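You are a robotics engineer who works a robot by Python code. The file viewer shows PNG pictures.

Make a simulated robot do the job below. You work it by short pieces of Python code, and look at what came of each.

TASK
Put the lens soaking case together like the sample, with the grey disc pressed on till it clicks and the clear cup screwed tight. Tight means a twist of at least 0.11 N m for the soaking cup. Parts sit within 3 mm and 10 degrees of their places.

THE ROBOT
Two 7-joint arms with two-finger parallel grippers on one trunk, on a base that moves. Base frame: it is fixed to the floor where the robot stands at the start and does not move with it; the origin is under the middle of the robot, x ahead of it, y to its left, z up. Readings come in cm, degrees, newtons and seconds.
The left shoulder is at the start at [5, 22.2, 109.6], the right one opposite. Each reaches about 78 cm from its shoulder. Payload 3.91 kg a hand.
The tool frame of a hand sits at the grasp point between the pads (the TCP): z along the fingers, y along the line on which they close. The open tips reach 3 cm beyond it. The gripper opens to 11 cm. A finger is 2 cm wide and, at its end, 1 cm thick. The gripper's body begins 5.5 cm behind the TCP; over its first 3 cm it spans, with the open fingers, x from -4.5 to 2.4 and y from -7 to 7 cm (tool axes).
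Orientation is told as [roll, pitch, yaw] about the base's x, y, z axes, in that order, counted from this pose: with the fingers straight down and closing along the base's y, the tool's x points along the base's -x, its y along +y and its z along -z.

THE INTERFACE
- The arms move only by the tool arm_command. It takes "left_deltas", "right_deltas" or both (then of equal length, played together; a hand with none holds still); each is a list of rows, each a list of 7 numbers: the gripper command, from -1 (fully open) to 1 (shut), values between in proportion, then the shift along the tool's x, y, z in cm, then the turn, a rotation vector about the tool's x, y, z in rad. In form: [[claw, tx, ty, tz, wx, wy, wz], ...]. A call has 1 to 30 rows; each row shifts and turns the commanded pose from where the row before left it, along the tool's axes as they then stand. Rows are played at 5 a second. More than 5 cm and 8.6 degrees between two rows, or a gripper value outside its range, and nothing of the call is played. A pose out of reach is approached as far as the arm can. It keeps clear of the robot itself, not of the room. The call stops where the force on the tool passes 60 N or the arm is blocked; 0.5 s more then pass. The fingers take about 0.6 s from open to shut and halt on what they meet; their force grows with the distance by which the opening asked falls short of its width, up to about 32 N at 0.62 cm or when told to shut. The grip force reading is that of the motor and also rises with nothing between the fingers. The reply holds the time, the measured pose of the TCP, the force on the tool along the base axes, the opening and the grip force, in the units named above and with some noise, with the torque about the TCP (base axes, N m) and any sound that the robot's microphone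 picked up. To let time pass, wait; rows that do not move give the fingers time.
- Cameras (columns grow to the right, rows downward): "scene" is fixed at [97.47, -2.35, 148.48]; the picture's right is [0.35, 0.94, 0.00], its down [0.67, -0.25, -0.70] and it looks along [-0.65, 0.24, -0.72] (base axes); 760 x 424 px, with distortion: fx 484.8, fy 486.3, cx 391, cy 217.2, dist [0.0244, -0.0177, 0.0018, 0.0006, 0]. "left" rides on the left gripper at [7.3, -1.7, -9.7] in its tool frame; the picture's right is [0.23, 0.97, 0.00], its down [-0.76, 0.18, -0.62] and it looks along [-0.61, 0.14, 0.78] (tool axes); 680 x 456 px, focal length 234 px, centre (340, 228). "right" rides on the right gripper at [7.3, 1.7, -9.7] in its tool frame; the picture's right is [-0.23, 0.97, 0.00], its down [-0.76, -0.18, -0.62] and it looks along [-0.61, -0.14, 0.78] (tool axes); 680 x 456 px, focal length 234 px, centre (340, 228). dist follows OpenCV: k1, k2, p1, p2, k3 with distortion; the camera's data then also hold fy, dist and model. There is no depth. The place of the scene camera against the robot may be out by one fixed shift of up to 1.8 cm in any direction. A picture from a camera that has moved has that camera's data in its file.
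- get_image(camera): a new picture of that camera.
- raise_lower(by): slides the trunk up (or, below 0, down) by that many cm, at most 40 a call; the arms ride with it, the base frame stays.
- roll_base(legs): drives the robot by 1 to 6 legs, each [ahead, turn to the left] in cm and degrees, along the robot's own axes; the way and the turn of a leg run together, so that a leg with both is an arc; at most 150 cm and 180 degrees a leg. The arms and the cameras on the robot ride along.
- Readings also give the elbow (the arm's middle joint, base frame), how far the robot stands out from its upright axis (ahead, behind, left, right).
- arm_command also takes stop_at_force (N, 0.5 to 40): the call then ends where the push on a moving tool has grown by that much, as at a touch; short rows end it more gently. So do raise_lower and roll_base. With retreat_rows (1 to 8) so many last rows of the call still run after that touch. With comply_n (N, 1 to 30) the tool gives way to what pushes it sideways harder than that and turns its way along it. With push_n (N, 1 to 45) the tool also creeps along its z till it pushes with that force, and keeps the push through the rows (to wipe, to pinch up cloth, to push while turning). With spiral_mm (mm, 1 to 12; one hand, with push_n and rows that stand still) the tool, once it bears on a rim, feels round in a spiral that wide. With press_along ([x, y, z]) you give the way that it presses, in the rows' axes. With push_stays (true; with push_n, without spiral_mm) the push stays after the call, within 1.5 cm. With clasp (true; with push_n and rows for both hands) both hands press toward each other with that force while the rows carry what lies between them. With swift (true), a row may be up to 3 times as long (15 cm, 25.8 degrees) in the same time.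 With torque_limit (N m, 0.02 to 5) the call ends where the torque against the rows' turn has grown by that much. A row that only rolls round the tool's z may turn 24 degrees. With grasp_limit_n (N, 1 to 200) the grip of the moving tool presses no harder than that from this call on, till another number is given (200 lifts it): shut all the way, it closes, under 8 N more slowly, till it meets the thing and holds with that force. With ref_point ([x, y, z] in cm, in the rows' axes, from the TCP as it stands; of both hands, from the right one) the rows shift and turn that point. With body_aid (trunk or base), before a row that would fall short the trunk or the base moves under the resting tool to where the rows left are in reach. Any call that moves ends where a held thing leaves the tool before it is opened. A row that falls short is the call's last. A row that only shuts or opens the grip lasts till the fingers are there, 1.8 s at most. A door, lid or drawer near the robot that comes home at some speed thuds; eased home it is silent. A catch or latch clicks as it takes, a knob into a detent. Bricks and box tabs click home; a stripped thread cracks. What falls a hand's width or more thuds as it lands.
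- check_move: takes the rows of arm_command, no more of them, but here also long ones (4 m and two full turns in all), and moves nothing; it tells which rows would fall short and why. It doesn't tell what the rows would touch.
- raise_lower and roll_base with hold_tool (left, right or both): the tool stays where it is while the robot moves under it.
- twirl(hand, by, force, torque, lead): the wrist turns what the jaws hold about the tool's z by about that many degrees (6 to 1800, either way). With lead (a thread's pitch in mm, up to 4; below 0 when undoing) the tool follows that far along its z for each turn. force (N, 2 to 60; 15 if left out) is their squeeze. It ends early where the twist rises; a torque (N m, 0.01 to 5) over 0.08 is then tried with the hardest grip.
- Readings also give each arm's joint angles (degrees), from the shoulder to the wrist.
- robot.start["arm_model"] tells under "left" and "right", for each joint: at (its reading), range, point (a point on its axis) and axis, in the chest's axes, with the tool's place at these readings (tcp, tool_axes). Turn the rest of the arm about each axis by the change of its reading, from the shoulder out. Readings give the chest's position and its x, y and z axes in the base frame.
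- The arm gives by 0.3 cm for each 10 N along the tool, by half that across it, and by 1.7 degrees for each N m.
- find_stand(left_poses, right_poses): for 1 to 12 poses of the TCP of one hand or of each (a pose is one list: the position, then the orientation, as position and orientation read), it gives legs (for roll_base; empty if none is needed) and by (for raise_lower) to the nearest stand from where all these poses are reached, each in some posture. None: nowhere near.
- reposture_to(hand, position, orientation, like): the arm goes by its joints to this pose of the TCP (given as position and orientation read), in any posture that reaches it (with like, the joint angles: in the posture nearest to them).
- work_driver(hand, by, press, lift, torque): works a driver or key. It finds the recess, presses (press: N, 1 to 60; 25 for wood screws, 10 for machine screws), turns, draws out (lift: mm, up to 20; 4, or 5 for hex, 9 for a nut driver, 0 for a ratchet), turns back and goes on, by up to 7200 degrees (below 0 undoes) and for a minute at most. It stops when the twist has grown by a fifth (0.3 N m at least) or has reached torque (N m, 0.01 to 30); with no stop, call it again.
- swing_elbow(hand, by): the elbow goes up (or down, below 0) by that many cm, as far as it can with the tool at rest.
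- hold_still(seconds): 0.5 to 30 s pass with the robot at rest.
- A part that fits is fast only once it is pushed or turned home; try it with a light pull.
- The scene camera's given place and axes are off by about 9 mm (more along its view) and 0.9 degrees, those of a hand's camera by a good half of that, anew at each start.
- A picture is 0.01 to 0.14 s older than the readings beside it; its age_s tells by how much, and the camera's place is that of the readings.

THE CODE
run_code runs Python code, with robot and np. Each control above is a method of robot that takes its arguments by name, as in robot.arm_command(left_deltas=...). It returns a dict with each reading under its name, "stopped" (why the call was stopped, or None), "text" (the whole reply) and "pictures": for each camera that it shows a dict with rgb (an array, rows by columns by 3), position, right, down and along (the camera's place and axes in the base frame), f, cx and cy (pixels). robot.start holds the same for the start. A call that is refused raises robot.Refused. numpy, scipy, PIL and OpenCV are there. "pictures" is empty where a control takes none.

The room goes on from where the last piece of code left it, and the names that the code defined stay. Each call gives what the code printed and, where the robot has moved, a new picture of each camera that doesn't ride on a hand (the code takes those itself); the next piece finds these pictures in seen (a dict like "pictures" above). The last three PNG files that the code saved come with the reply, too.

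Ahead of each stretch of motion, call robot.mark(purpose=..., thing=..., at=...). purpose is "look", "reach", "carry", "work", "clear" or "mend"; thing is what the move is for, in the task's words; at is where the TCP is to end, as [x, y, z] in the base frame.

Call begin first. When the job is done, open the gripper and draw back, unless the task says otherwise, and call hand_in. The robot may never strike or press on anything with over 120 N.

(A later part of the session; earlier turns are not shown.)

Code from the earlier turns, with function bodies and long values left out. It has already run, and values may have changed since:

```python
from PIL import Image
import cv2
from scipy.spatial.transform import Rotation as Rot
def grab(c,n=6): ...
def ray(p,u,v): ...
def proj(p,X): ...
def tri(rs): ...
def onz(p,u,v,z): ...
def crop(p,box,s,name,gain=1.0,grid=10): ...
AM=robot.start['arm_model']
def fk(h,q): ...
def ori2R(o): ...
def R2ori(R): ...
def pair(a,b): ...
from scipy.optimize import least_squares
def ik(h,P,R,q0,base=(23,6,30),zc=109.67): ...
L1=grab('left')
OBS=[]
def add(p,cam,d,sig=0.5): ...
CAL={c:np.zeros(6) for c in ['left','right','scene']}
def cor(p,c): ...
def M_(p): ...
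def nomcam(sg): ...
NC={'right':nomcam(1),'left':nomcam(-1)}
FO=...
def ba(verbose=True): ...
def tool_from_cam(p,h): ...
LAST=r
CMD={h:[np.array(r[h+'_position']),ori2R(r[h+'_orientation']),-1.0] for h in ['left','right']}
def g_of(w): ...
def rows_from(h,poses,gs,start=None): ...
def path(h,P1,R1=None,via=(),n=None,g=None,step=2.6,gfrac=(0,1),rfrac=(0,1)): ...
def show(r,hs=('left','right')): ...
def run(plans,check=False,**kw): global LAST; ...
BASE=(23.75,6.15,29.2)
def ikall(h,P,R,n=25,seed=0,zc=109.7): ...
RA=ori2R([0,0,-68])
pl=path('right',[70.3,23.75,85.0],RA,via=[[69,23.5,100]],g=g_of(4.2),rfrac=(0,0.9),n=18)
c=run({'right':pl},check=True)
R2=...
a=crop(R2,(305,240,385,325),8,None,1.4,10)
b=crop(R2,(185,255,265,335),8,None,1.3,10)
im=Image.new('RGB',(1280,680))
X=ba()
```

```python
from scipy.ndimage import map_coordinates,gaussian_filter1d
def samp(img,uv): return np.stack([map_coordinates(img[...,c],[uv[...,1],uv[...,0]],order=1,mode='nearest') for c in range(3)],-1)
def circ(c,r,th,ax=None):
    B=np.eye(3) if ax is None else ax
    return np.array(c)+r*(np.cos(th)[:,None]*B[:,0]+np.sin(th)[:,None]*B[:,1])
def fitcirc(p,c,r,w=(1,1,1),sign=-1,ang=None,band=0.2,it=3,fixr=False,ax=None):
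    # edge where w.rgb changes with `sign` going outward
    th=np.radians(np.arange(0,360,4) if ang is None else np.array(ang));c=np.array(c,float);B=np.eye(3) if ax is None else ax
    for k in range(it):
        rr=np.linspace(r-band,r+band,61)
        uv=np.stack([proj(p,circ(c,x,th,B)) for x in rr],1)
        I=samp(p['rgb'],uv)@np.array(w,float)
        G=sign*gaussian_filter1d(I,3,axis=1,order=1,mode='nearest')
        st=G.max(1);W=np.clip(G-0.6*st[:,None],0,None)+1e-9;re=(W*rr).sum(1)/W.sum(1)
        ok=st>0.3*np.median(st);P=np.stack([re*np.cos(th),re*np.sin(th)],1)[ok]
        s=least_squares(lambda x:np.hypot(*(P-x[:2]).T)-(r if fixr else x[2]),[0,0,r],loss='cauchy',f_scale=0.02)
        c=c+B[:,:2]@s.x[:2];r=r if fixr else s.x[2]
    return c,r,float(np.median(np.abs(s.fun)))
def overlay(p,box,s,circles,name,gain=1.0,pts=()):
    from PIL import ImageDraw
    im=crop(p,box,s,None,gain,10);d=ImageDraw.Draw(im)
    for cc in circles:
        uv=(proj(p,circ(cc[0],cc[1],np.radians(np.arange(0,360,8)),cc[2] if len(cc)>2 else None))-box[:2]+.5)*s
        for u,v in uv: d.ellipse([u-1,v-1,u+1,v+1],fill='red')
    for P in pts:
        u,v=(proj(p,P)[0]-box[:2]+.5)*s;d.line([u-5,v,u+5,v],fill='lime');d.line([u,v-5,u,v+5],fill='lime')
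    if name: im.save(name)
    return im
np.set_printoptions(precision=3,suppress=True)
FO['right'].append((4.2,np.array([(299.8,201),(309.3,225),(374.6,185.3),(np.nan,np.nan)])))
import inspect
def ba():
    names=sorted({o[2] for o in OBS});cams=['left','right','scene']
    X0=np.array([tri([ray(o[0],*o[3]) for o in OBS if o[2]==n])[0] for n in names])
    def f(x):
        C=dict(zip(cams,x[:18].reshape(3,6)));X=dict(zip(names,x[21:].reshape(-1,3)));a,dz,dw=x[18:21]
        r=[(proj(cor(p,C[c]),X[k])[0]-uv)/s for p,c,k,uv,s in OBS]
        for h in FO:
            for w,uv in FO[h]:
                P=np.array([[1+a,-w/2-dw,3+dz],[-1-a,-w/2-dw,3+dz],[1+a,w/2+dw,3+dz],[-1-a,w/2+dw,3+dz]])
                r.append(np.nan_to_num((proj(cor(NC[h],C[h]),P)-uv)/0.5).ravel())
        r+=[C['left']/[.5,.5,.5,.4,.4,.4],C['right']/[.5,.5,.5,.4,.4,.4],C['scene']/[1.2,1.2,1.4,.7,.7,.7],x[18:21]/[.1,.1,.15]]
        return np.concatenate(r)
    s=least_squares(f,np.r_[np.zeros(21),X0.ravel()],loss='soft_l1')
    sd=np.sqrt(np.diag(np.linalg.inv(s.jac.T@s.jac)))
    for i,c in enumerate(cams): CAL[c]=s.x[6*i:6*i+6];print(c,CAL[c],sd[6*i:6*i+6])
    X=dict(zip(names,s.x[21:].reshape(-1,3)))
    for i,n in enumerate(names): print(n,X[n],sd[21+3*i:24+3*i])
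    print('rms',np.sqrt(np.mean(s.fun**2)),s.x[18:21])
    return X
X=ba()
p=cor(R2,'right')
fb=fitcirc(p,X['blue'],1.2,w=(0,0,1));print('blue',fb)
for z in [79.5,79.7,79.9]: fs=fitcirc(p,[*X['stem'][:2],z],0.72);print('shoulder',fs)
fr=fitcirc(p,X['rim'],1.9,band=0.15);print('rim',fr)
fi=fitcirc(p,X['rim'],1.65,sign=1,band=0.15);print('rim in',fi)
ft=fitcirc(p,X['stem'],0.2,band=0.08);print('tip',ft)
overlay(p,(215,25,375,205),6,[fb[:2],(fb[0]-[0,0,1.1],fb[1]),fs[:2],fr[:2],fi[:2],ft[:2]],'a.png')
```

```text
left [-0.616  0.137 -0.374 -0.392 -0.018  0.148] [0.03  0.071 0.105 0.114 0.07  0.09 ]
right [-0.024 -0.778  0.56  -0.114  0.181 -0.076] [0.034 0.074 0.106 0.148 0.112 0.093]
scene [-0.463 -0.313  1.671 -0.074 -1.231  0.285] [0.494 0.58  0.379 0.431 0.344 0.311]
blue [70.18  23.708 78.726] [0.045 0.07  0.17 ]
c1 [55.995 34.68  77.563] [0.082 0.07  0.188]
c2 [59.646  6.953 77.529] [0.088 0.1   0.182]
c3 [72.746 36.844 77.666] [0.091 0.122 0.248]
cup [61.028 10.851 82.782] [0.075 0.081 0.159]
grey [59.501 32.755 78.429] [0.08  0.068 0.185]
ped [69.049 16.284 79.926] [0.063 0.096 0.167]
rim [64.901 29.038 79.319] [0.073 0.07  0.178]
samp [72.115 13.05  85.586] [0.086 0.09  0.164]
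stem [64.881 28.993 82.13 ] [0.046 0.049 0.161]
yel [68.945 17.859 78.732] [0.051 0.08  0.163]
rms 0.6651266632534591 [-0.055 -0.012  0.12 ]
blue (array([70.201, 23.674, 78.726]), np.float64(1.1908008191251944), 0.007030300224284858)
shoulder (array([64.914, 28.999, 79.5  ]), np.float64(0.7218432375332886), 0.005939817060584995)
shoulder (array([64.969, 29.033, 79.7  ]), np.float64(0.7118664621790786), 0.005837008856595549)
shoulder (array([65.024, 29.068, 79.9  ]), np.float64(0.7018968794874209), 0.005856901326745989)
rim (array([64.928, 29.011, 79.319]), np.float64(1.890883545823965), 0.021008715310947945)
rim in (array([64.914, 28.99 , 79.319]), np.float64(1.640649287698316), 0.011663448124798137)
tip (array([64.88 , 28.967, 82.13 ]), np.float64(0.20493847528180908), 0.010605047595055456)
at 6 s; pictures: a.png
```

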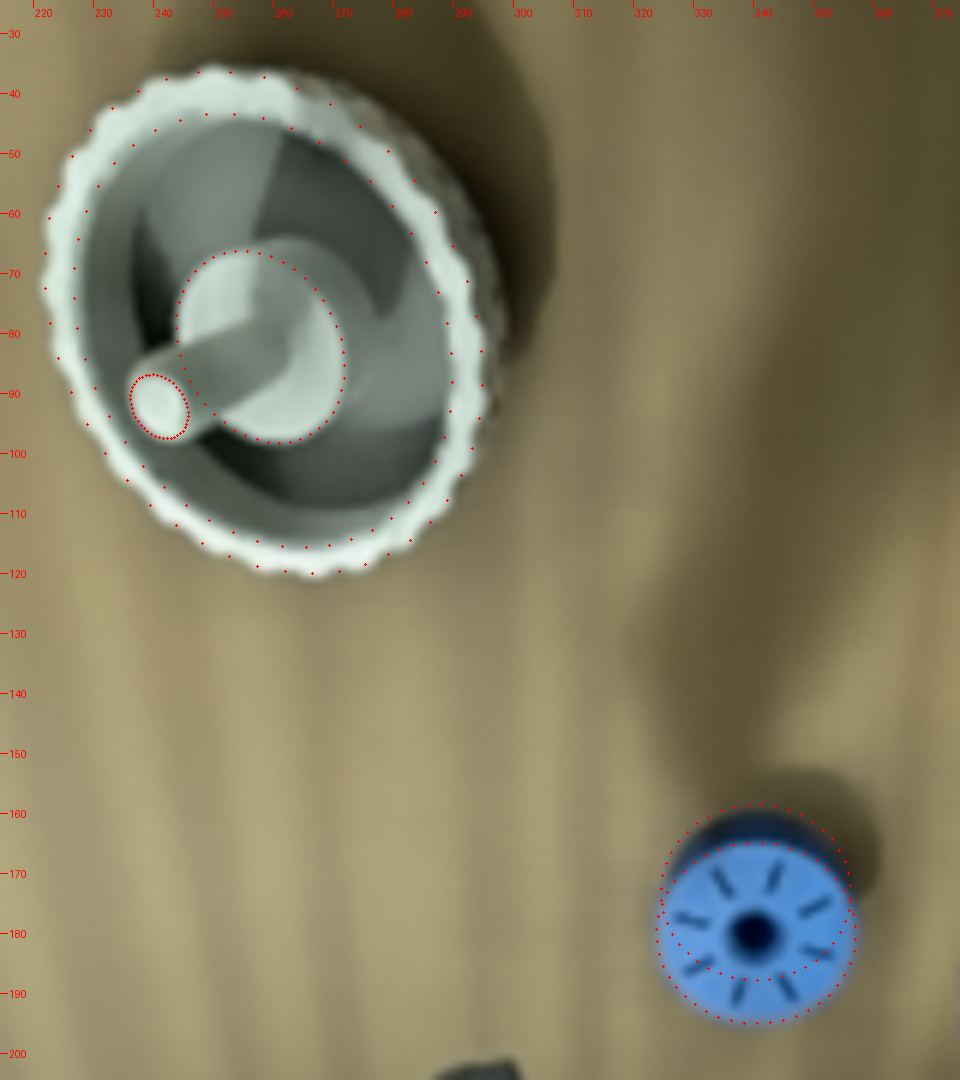

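```python
def sync(h,p=None,r=None):
    r=LAST if r is None else r
    p=robot.get_image(camera=h)['pictures'][h] if p is None else p
    P,R=tool_from_cam(p,h)
    P=(P+np.array(r[h+'_position']))/2
    R=Rot.from_matrix([R,ori2R(r[h+'_orientation'])]).mean().as_matrix()
    CMD[h][0],CMD[h][1]=P,R
    return P,R
def still(h,g,n=1): return ([(CMD[h][0],CMD[h][1])]*n,[g]*n)
def tcam(p,h):
    q=cor(NC[h],h);q['rgb']=p['rgb'];return q
P,R=sync('right',R2)
r=run({'right':path('right',[70.2,23.68,80.92],n=4)},stop_at_force=8)
R3=grab('right');P,R=sync('right',R3)
p=cor(R3,'right');fb3=fitcirc(p,fb[0],1.2,w=(0,0,1));print(fb3,P)
print(tri([ray(cor(R2,'right'),*proj(cor(R2,'right'),fb[0])[0]),ray(p,*proj(p,fb3[0])[0])]))
if not r['stopped'] and np.linalg.norm(fb3[0][:2]-P[:2])<0.2:
    r=run({'right':still('right',1.0)},grasp_limit_n=20)
R4=grab('right')
p=tcam(R4,'right');fh=fitcirc(p,[0,0,2.2],1.2,w=(0,0,1));print('held',fh)
overlay(p,(280,160,400,270),8,[fh[:2]],'a.png',1.2)
crop(R4,(0,0,680,330),2,'b.png',1.1,50)
```

```text
t 8.3 stopped: None
  right [70.17, 23.92, 80.83] [-0.2, -0.2, -67.6] F [-0.5, -1.1, 0.1] M [-0.02, -0.01, 0.01] w 4.2 0.1 
    q [89.2, 18.5, -108.4, 78.9, -87.0, 71.8, -23.0] el [68.09, -3.4, 108.43]
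  >> right joints allow a turn about the tool's z of: [190.0, -150.0]
(array([70.402, 23.804, 78.726]), np.float64(1.1742273388842899), 0.006566864417403062) [70.276 23.863 80.741]
(array([70.351, 23.449, 78.255]), [0.11, 0.11])
t 9.4 stopped: None
  right [70.16, 23.92, 80.82] [-0.2, -0.2, -67.6] F [0.7, -0.4, 0.5] M [-0.01, -0.01, 0.0] w 2.25 18.6 
    q [89.2, 18.5, -108.4, 78.9, -87.0, 71.8, -23.0] el [68.09, -3.4, 108.43]
  >> left_mean force: [-0.14, 0.1, 0.31]
  >> right_mean force: [-0.04, 0.09, -0.11]
  >> right joints allow a turn about the tool's z of: [190.0, -150.0]
held (array([-0.218, -0.024,  2.2  ]), np.float64(1.215719825494515), 0.01729518906152161)
at 9 s; pictures: scene, a.png, b.png
```

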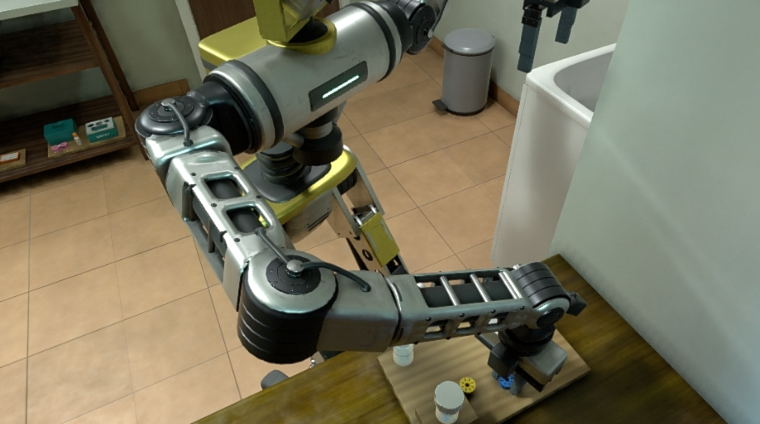

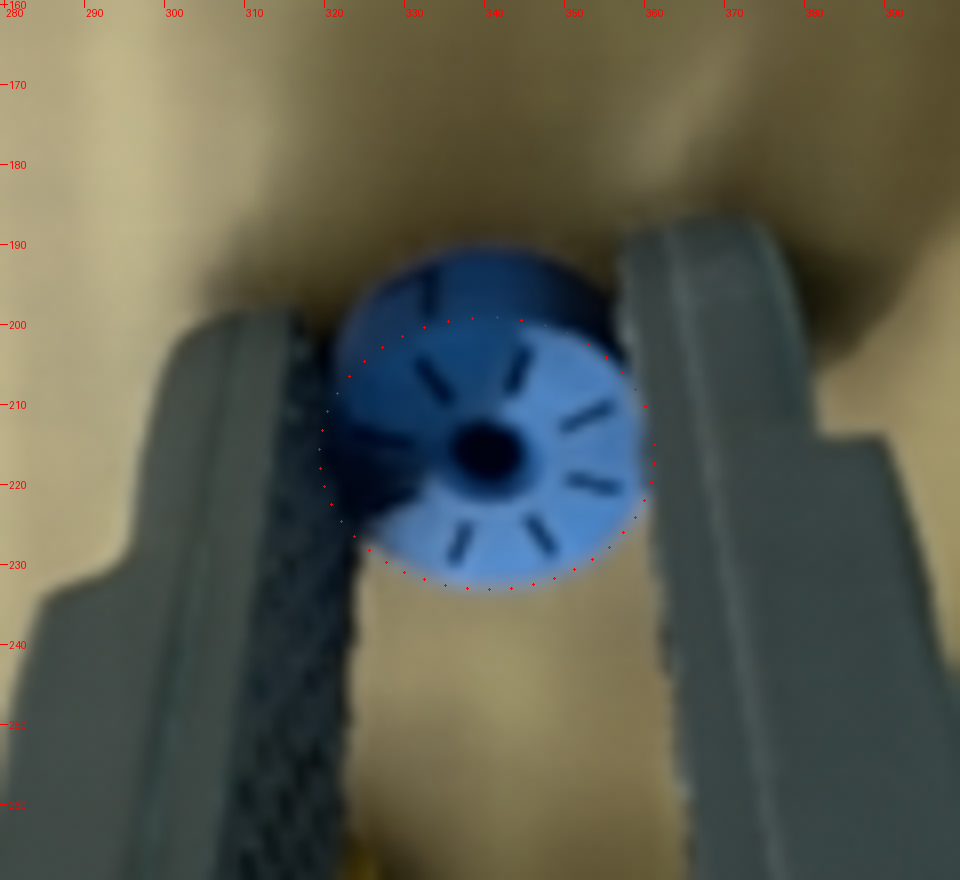

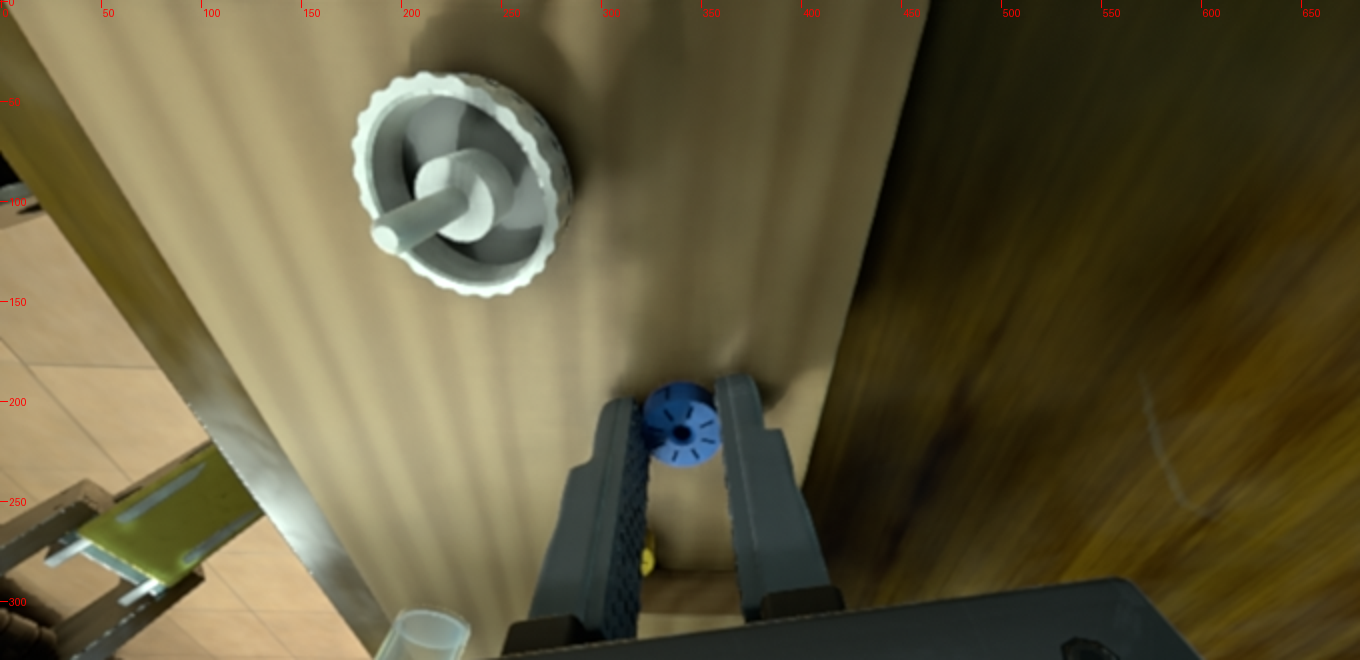

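```python
def sync(h,p=None,r=None):
    r=LAST if r is None else r
    p=robot.get_image(camera=h)['pictures'][h] if p is None else p
    P,R=tool_from_cam(p,h)
    P=0.3*P+0.7*np.array(r[h+'_position'])
    R=Rot.from_matrix([R,ori2R(r[h+'_orientation'])]).mean([.3,.7]).as_matrix()
    CMD[h][0],CMD[h][1]=P,R
    return P,R
print(tool_from_cam(R3,'right')[0],tool_from_cam(R4,'right')[0],R2ori(tool_from_cam(R3,'right')[1]),R2ori(tool_from_cam(R4,'right')[1]))
P,R=sync('right',R4)
def wcam(p,h,P=None,R=None):
    if P is None: P,R=CMD[h][:2]
    q=tcam(p,h);q=dict(q);q['position']=P+R@q['position']
    for k in ['right','down','along']: q[k]=R@q[k]
    return q
p=wcam(R4,'right')
CAP=np.array([64.9,28.99])
print(fitcirc(p,[*CAP,79.3],1.64,sign=1,band=0.25),fitcirc(p,[*CAP,79.3],1.89,band=0.25),fitcirc(p,[*CAP,79.45],0.72,band=0.25),onz(p,192.5,119.5,82.15),sep='\n')
held=np.array([-0.12,-0.01,3.05])
RA=ori2R([0,0,-67.6])
T=np.array([*CAP,82.15+0.7])-RA@held
pl=path('right',T,RA,via=[P+[0,0,5.5],[*(0.6*P[:2]+0.4*T[:2]),T[2]+1.0]],n=9)
print(np.array([x[0] for x in pl[0]]))
robot.mark(purpose='carry',thing='blue lens basket',at=[float(T[0]),float(T[1]),82.5])
r=run({'right':pl})
R5=grab('right');P,R=sync('right',R5);L5=grab('left')
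p=wcam(R5,'right')
overlay(p,(285,135,395,245),8,[([*CAP,79.3],1.64),([*CAP,79.3],1.89),([*CAP,79.45],0.72)],'a.png',1.1)
a=crop(R3,(310,180,370,240),10,None,2.0);b=crop(R2,(295,210,355,270),10,None,2.0)
im=Image.new('RGB',(1200,600));im.paste(a,(0,0));im.paste(b,(600,0));im.save('b.png')
crop(L5,(120,130,230,230),8,'c.png',1.3)
```

```text
[70.382 23.806 80.652] [70.382 23.809 80.64 ] [ -0.156  -0.133 -67.729] [ -0.153  -0.119 -67.727]
(array([64.977, 29.07 , 79.3  ]), np.float64(1.6418060999509183), 0.01615057546514742)
(array([64.979, 29.096, 79.3  ]), np.float64(1.8945704472863139), 0.023958586353048816)
(array([64.948, 29.075, 79.45 ]), np.float64(0.7260458368372759), 0.004518989432080844)
[64.944 29.062 82.15 ]
[[70.213 23.9   81.495]
 [70.128 23.982 82.606]
 [69.865 24.238 83.949]
 [69.258 24.829 85.247]
 [68.268 25.793 86.057]
 [67.165 26.865 86.291]
 [66.167 27.836 86.218]
 [65.376 28.606 86.047]
 [64.864 29.105 85.9  ]]
t 11.5 stopped: None
  right [65.03, 29.02, 85.96] [0.2, 0.2, -67.6] F [0.4, 0.2, -0.2] M [0.0, -0.01, 0.03] w 2.25 18.1 
    q [95.0, 9.8, -105.9, 79.2, -82.3, 76.1, -15.2] el [66.47, 0.84, 111.56]
  >> right joints allow a turn about the tool's z of: [190.0, -150.0]
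at 12 s; pictures: scene, a.png, b.png, c.png
```

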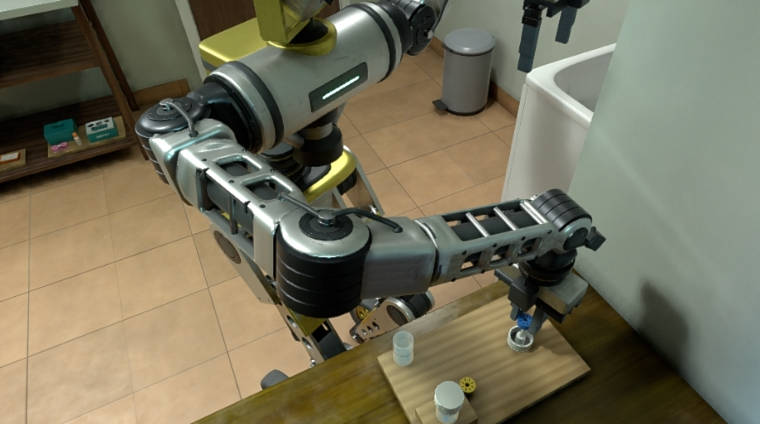

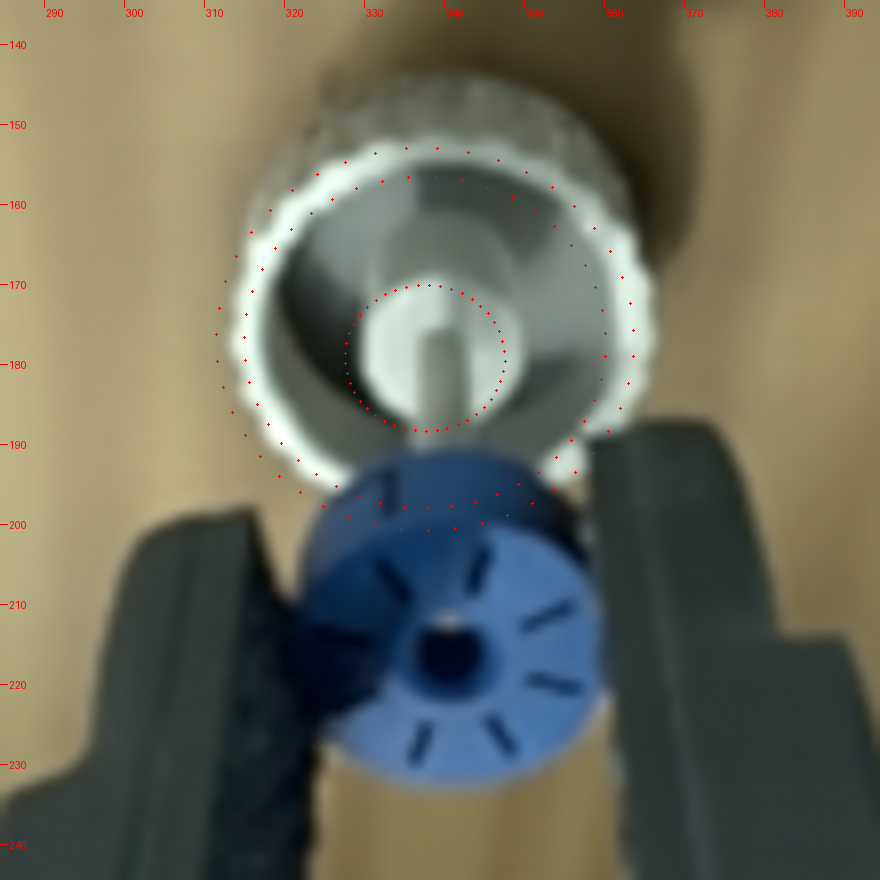

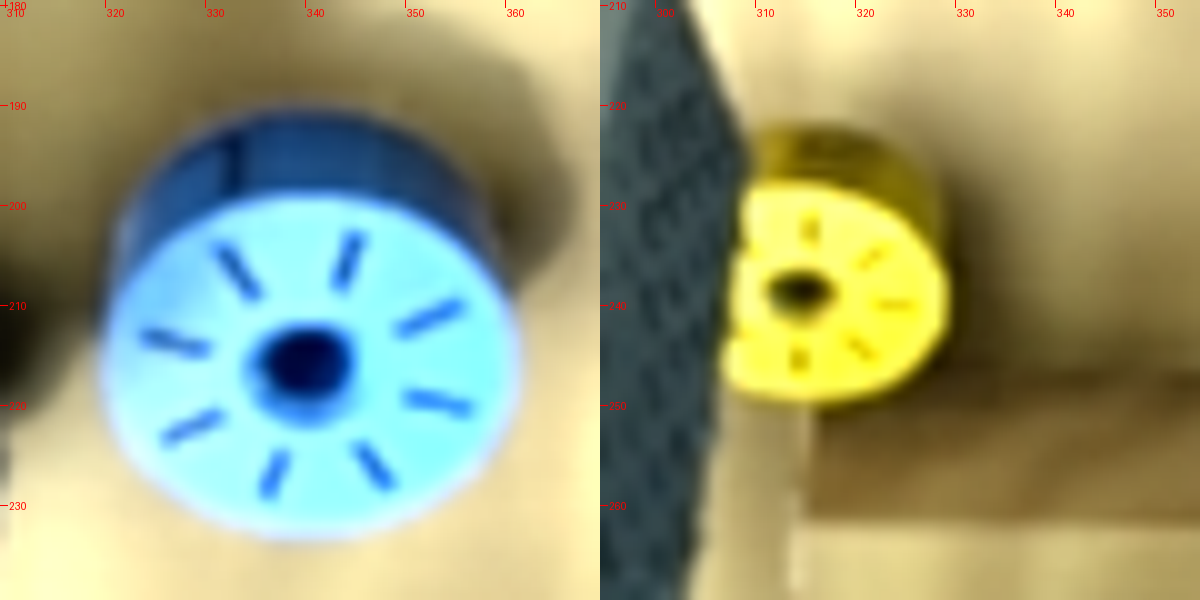

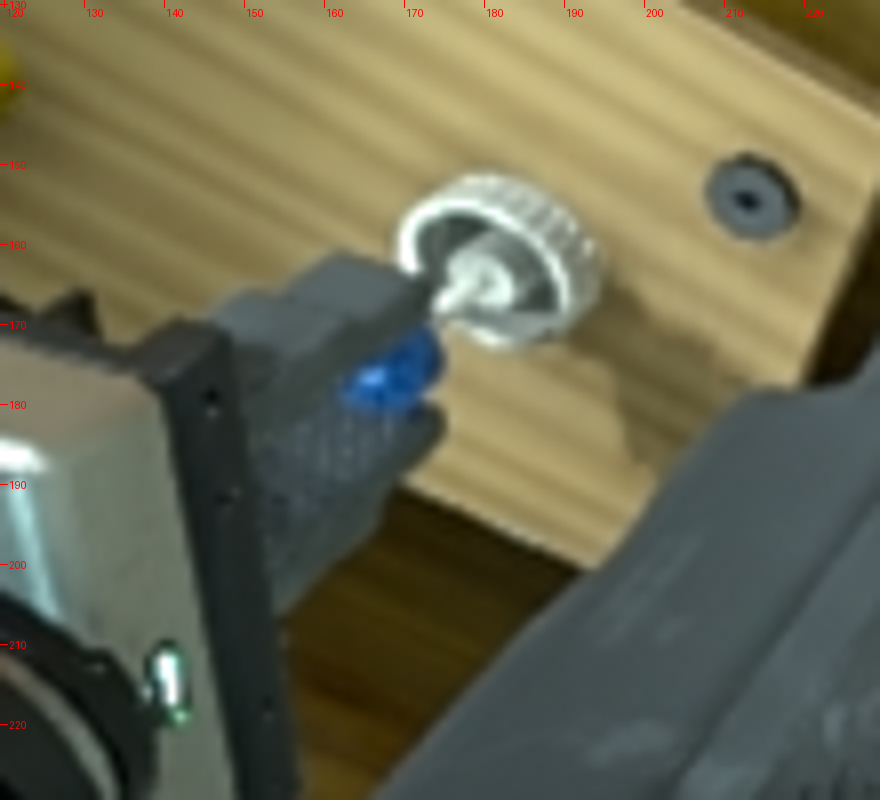

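```python
p=wcam(R5,'right')
A=np.arange(0,360,4)
toward=112.4
near=lambda half:[a for a in A if abs((a-toward+180)%360-180)<half]
f1=fitcirc(p,[*CAP,79.3],1.64,sign=1,band=0.25,ang=near(115));f2=fitcirc(p,[*CAP,79.3],1.89,band=0.25,ang=near(115));f3=fitcirc(p,[*CAP,79.47],0.72,band=0.25,ang=near(135))
print(f1,f2,f3,sep='\n')
pt=tcam(R5,'right');fh=fitcirc(pt,[-0.12,0,2.06],1.2,w=(-1,0,1),ang=list(range(-10,70,4))+list(range(120,240,4)));print('held',fh)
print('hole',P+R@np.array([*fh[0][:2],3.05]),P,tool_from_cam(R5,'right')[0],R2ori(R))
overlay(pt,(305,180,375,245),10,[fh[:2],(fh[0]+[0,0,1.0],1.2),(fh[0],0.38)],'a.png',1.3)
```

```text
(array([65.015, 29.162, 79.3  ]), np.float64(1.6067683546535116), 0.016782008307741236)
(array([65.046, 29.116, 79.3  ]), np.float64(1.8848103159362972), 0.017589333512407546)
(array([65.037, 29.089, 79.47 ]), np.float64(0.7306175770399084), 0.005064408041618007)
held (array([-0.107,  0.019,  2.06 ]), np.float64(1.18626038015874), 0.006637399388046639)
hole [65.105 28.949 82.963] [65.041 29.028 86.014] [65.065 29.048 86.139] [  0.196   0.177 -67.649]
at 12 s; pictures: a.png
```

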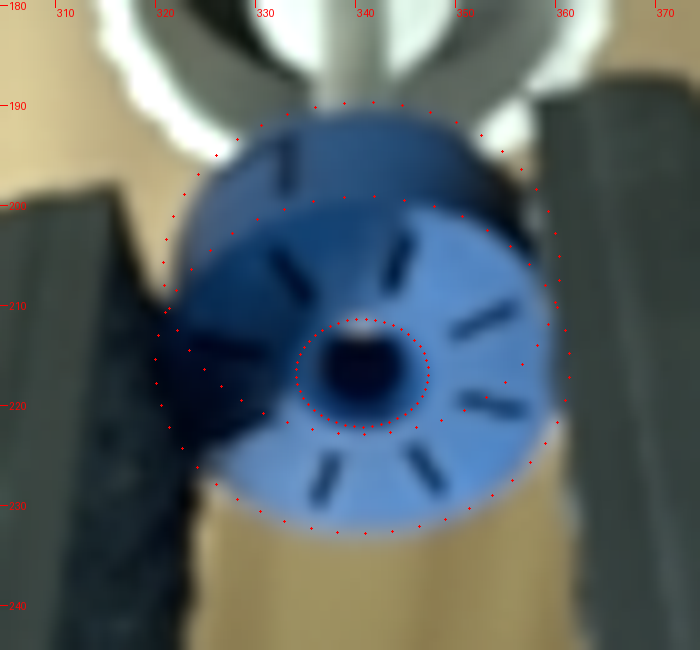

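```python
def capfit(p,c0,half=110):
    f1=fitcirc(p,[*c0,79.3],1.625,sign=1,band=0.22,ang=near(half),fixr=True);f2=fitcirc(p,[*c0,79.3],1.89,band=0.22,ang=near(half),fixr=True)
    print('  cap',f1,f2)
    return (f1[0][:2]+f2[0][:2])/2
held=np.array([-0.11,0.01,3.05])
c=capfit(p,[65.03,29.1]);d=c-(P+R@held)[:2];print(d)
r=run({'right':path('right',P+[d[0],d[1],-0.45],n=2)},stop_at_force=4)
R6=grab('right');P,R=sync('right',R6);p=wcam(R6,'right')
c=capfit(p,c);d=c-(P+R@held)[:2];print('err',d,P)
if np.linalg.norm(d)<0.12 and not r['stopped']:
    zs=np.array([85.2,84.9,84.5,84.0,83.5,83.1,82.8,82.6,82.5])
    r=run({'right':([(np.array([P[0]+0.7*d[0],P[1]+0.7*d[1],z]),R) for z in zs],[1.0]*len(zs))},stop_at_force=4)
R7=grab('right');P,R=sync('right',R7);p=wcam(R7,'right')
overlay(p,(285,145,395,255),8,[([*c,79.3],1.64),([*c,79.3],1.89)],'a.png',1.1)
crop(grab('scene'),(490,290,560,360),10,'b.png',1.2)
```

```text
cap (array([65.028, 29.145, 79.3  ]), 1.625, 0.017309559902740856) (array([65.049, 29.11 , 79.3  ]), 1.89, 0.01751384402443379)
[-0.059  0.184]
t 12.4 stopped: None
  right [65.0, 29.22, 85.5] [0.2, 0.3, -67.7] F [0.4, -0.6, 0.5] M [0.0, -0.01, 0.0] w 2.25 18.7 
    q [94.3, 9.3, -106.1, 78.5, -82.7, 75.6, -15.4] el [66.2, 1.09, 111.3]
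  >> right joints allow a turn about the tool's z of: [190.0, -150.0]
  cap (array([64.967, 29.123, 79.3  ]), 1.625, 0.01569442318163894) (array([64.993, 29.116, 79.3  ]), 1.89, 0.015690985336070162)
err [-0.065 -0.058] [64.989 29.257 85.5  ]
t 14.5 stopped: None
  right [64.81, 29.21, 82.36] [0.2, 0.3, -67.6] F [-0.2, -0.7, 2.8] M [-0.01, 0.01, -0.04] w 2.25 18.4 
    q [91.2, 8.7, -107.8, 77.4, -84.9, 72.9, -15.2] el [66.16, 1.71, 109.81]
  >> right joints allow a turn about the tool's z of: [190.0, -150.0]
at 15 s; pictures: scene, a.png, b.png
```

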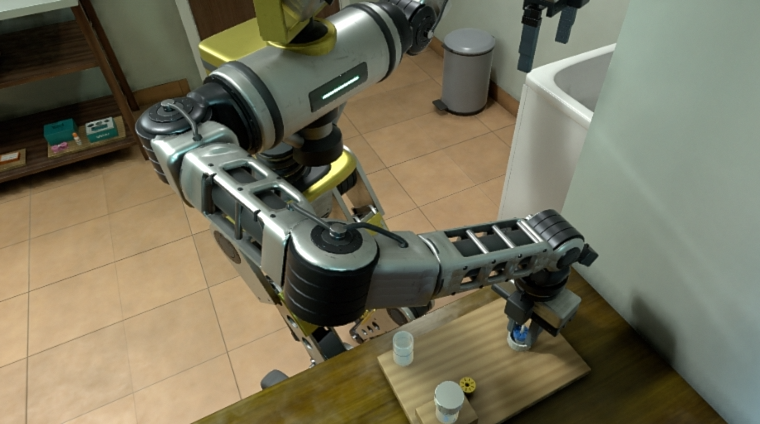

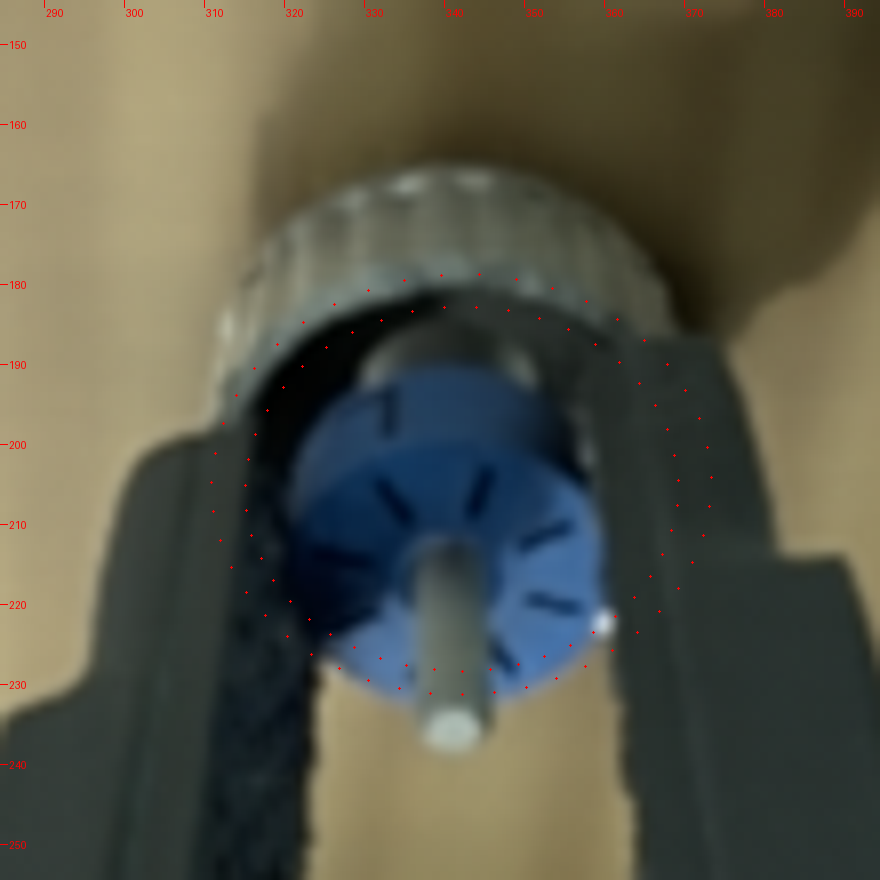

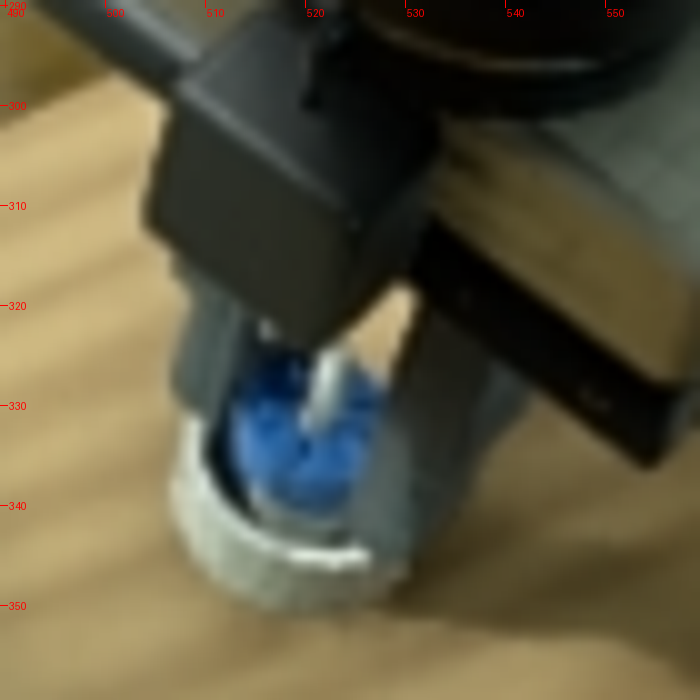

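```python
robot.mark(purpose='clear',thing='blue lens basket',at=[float(x) for x in P])
r=run({'right':still('right',g_of(3.6))})
robot.mark(purpose='reach',thing='yellow lens basket',at=[69.0,17.9,80.9])
RA=ori2R([0,0,-68])
r=run({'right':path('right',[69.0,17.95,83.6],RA,via=[P+[0.3,-0.8,3.5],[68.6,19,86.5]],n=8)})
R8=grab('right');P,R=sync('right',R8);p=wcam(R8,'right')
fy=fitcirc(p,[69,17.9,78.7],1.2,w=(1,1,-1.5),band=0.3);print(fy,P)
overlay(p,(270,130,420,280),6,[fy[:2]],'a.png',1.1)
crop(R8,(0,0,680,330),2,'b.png',1.1,50)
crop(grab('scene'),(420,300,560,424),7,'c.png',1.2)
```

```text
t 15.1 stopped: None
  right [64.77, 29.24, 82.37] [0.2, 0.2, -67.7] F [0.1, 0.4, 0.0] M [-0.02, 0.03, 0.0] w 3.64 0.0 
    q [91.1, 8.7, -107.8, 77.4, -85.0, 72.9, -15.2] el [66.12, 1.48, 109.44]
  >> left_mean force: [0.04, 0.14, -0.02]
  >> right_mean force: [-0.04, -0.17, 0.62]
  >> right joints allow a turn about the tool's z of: [190.0, -150.0]
t 17.2 stopped: None
  right [68.82, 17.76, 83.93] [-0.1, 0.0, -68.2] F [-0.1, 0.0, -0.7] M [0.0, -0.01, -0.02] w 3.64 0.1 
    q [95.1, 31.0, -109.3, 96.9, -87.5, 73.0, -17.7] el [68.89, -9.91, 111.21]
  >> right joints allow a turn about the tool's z of: [190.0, -150.0]
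(array([68.993, 17.929, 78.7  ]), np.float64(1.187642960768174), 0.01030129786505296) [68.832 17.73  83.892]
at 17 s; pictures: scene, a.png, b.png, c.png
```

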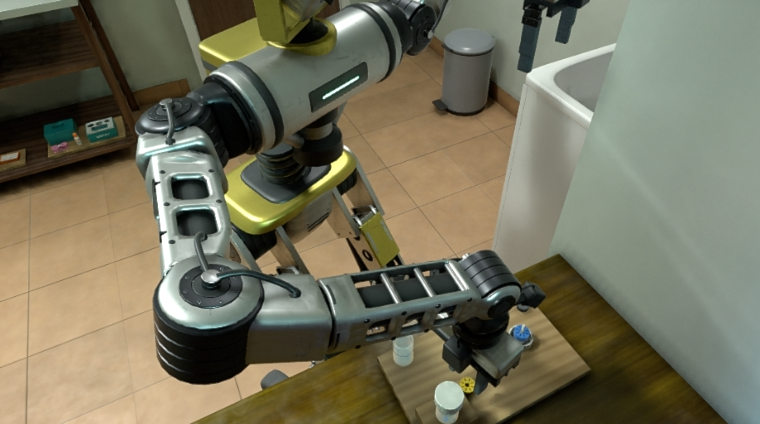

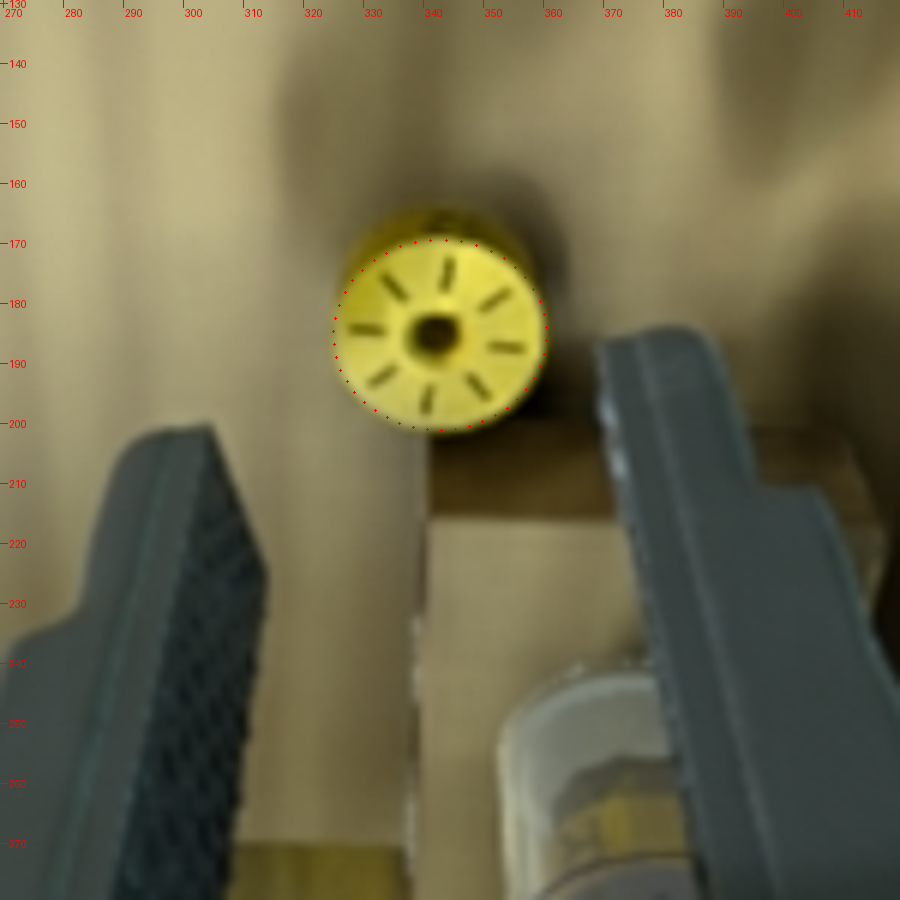

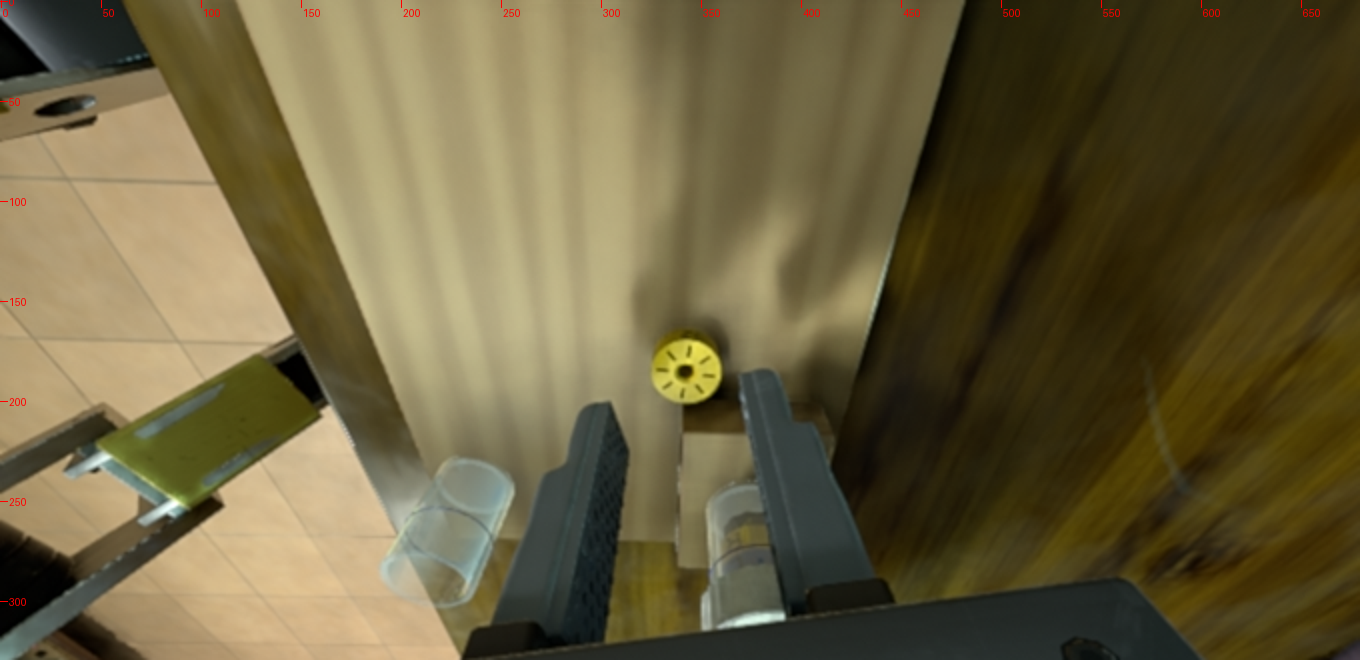

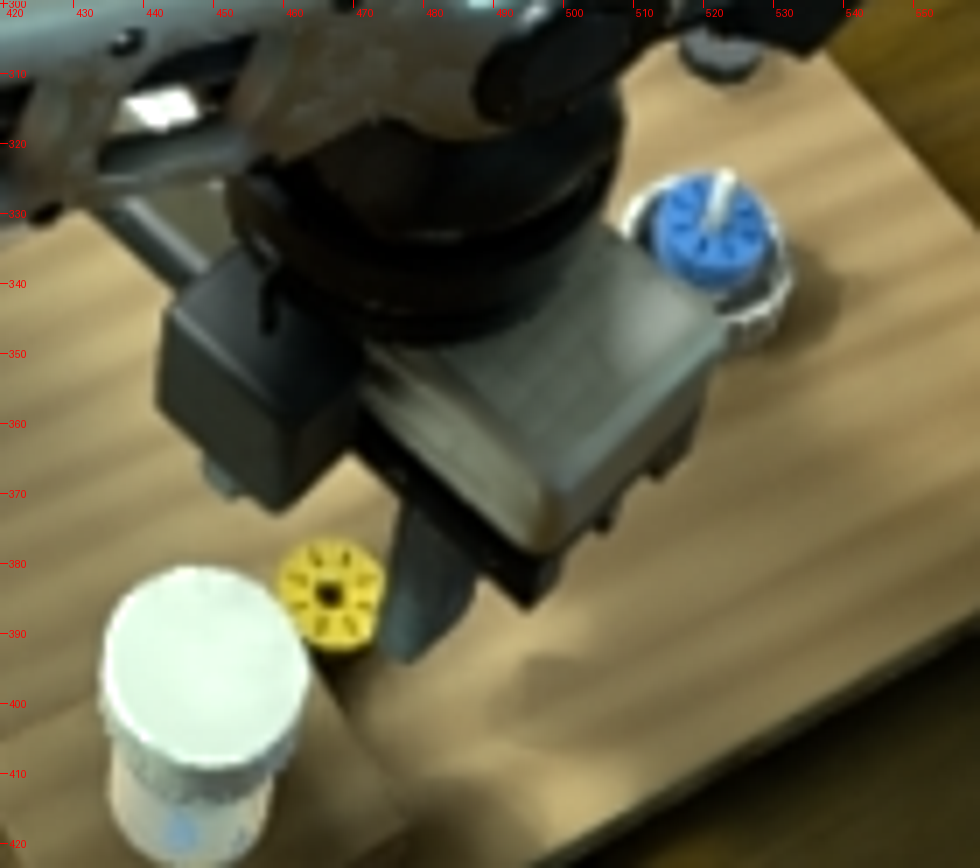

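```python
W8=p
r=run({'right':path('right',[69.0,17.9,81.05],R,n=3)},stop_at_force=5)
R9=grab('right');P,R=sync('right',R9);p=wcam(R9,'right');W9=p
fy=fitcirc(p,fy[0],1.2,w=(1,1,-1.5),band=0.3);print(fy,P)
if not r['stopped'] and np.linalg.norm(fy[0][:2]-P[:2])<0.3:
    r=run({'right':still('right',1.0)})
    R10=grab('right');P,R=sync('right',R10);pt=tcam(R10,'right')
    zt=P[2]-78.7
    fh=fitcirc(pt,[0,0,zt],1.19,w=(1,1,-1.5),band=0.3,ang=list(range(-60,60,4))+list(range(120,240,4)));print('held',fh)
    held=np.array([*fh[0][:2],zt+1.0])
    if 2.1<r['right_gripper_width']<2.5:
        CAP=np.array([64.88,29.1])
        T=np.array([*CAP,82.15+0.6])-RA@held
        robot.mark(purpose='carry',thing='yellow lens basket',at=[float(T[0]),float(T[1]),83.6])
        r=run({'right':path('right',T,RA,via=[P+[-0.2,0.5,5.5],[*(0.6*P[:2]+0.4*T[:2]),T[2]+1.0]],n=10)})
        R11=grab('right');P,R=sync('right',R11);p=wcam(R11,'right')
        c=capfit(p,CAP,90);fbl=fitcirc(p,[*c,80.35],1.19,w=(-1,0,1.5),ang=near(100));print(fbl)
        print('err',c-(P+R@held)[:2],P+R@held)
        overlay(p,(285,135,395,245),8,[([*c,79.3],1.63),([*c,79.3],1.89),fbl[:2]],'a.png',1.1)
crop(R9,(150,225,420,335),5,'b.png',1.3)
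```

```text
t 18.8 stopped: None
  right [69.11, 18.08, 80.97] [0.0, 0.0, -68.2] F [-0.9, 0.2, 1.1] M [0.02, -0.02, -0.03] w 3.64 0.1 
    q [91.8, 29.7, -110.5, 94.3, -89.9, 70.4, -18.2] el [68.77, -9.53, 109.64]
  >> right joints allow a turn about the tool's z of: [190.0, -150.0]
(array([68.965, 18.017, 78.7  ]), np.float64(1.1921785201283996), 0.014296091350070372) [69.115 18.034 80.995]
t 19.6 stopped: None
  right [69.11, 18.08, 80.95] [0.0, 0.0, -68.2] F [0.1, 0.1, -0.3] M [-0.01, -0.01, -0.01] w 2.24 12.4 
    q [91.7, 29.7, -110.5, 94.3, -89.9, 70.4, -18.2] el [68.77, -9.53, 109.64]
  >> left_mean force: [0.06, -0.08, 0.09]
  >> right_mean force: [0.22, -0.23, -0.34]
  >> right joints allow a turn about the tool's z of: [190.0, -150.0]
held (array([0.035, 0.009, 2.278]), np.float64(1.2178050335163417), 0.019615975926482454)
t 22.0 stopped: None
  right [64.93, 29.16, 86.03] [-0.1, 0.0, -68.2] F [-0.8, -0.7, -0.2] M [0.0, 0.02, -0.02] w 2.21 18.9 
    q [94.4, 9.5, -105.2, 78.7, -82.7, 76.9, -14.8] el [66.38, 1.18, 111.84]
  >> right joints allow a turn about the tool's z of: [190.0, -150.0]
  cap (array([64.945, 29.161, 79.3  ]), 1.625, 0.016282890362843583) (array([64.962, 29.139, 79.3  ]), 1.89, 0.017125056383385795)
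(array([64.944, 29.089, 80.35 ]), np.float64(1.1796362050799336), 0.01922546911334244)
err [ 0.033 -0.03 ] [64.92  29.181 82.756]
at 22 s; pictures: scene, a.png, b.png
```

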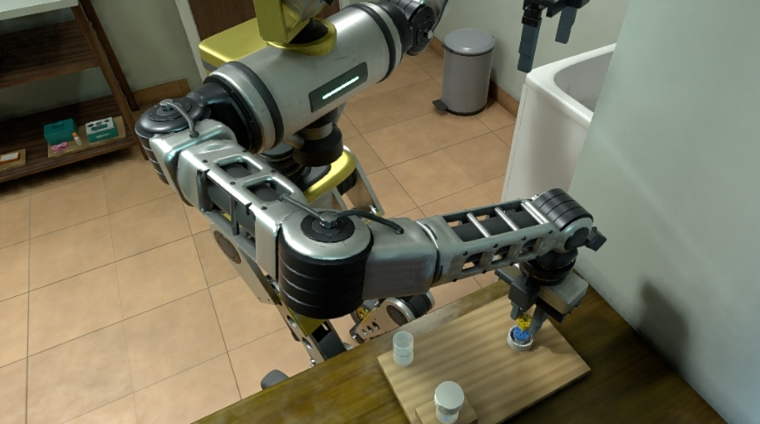

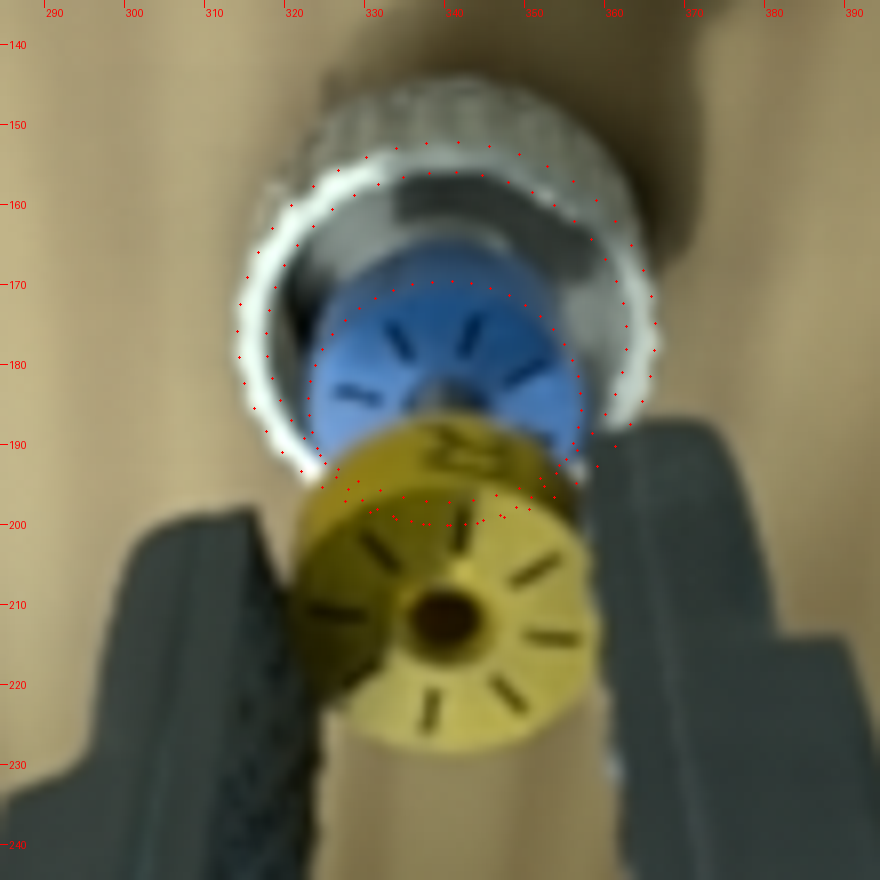

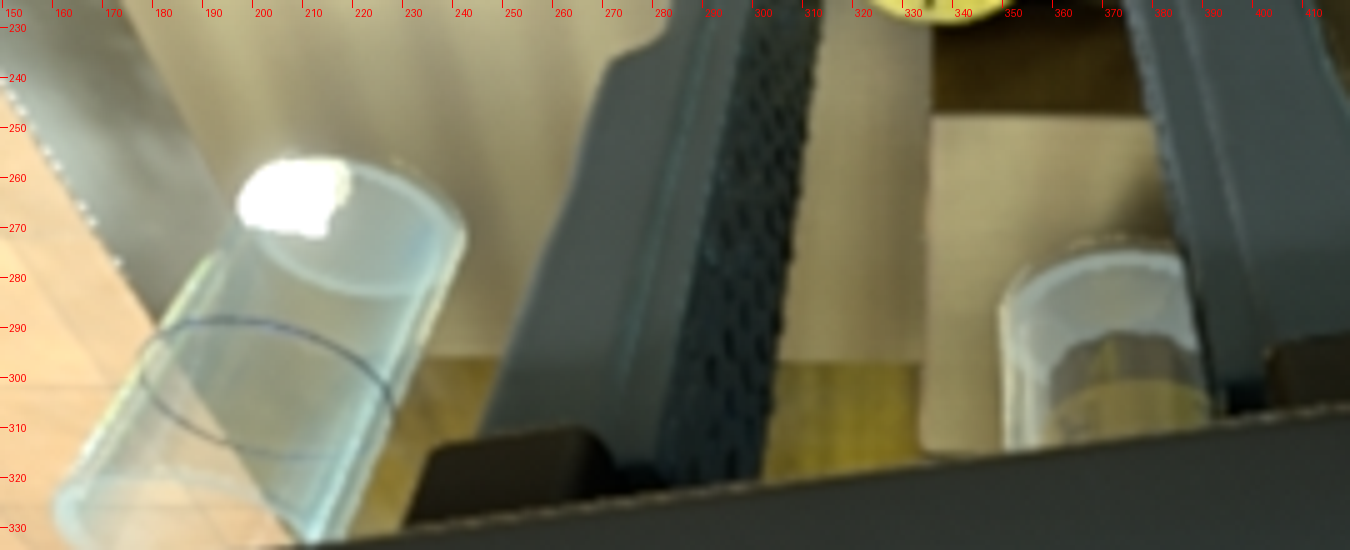

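```python
def unwrap(p,c,r,a0,a1,z0,z1,s=130):
    an=np.radians(np.linspace(a0,a1,int(np.radians(a1-a0)*r*s)));zz=np.linspace(z1,z0,int((z1-z0)*s))
    AA,ZZ=np.meshgrid(an,zz)
    Pw=np.stack([c[0]+r*np.cos(AA),c[1]+r*np.sin(AA),ZZ],-1)
    uv=proj(p,Pw.reshape(-1,3)).reshape(*AA.shape,2)
    a=np.stack([map_coordinates(p['rgb'][...,k],[uv[...,1],uv[...,0]],order=3,mode='nearest') for k in range(3)],-1)
    lo,hi=np.percentile(a,1),np.percentile(a,90)
    return Image.fromarray(np.clip((a-lo)/(hi-lo)*255,0,255).astype(np.uint8))
SC=[72.15,13.1]
ims=[unwrap(q,SC,1.2,60,230,80.4,83.6) for q in [W8,W9,cor(L1,'left')]]
im=Image.new('RGB',(3*465,416));[im.paste(x,(465*i,0)) for i,x in enumerate(ims)];im.save('a.png')
def cropn(p,box,s,lo=1,hi=97):
    a=p['rgb'][box[1]:box[3],box[0]:box[2]];l,h=np.percentile(a,lo),np.percentile(a,hi)
    a=cv2.resize(a,None,fx=s,fy=s,interpolation=cv2.INTER_LANCZOS4)
    return Image.fromarray(np.clip((a-l)/(h-l)*255,0,255).astype(np.uint8))
im=Image.new('RGB',(1300,800));im.paste(cropn(R8,(352,250,387,295),17,1,85).rotate(180),(0,0));im.paste(cropn(R11,(320,180,360,225),17).rotate(180),(610,0));im.save('b.png')
L11=grab('left',30);S11=grab('scene',30);R11b=grab('right',30)
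im=Image.new('RGB',(1400,700));im.paste(cropn(L11,(40,122,85,160),16,1,85),(0,0));im.paste(cropn(S11,(430,395,468,424),17,1,70),(730,0));im.save('c.png')
```

```text
at 22 s; pictures: a.png, b.png, c.png
```

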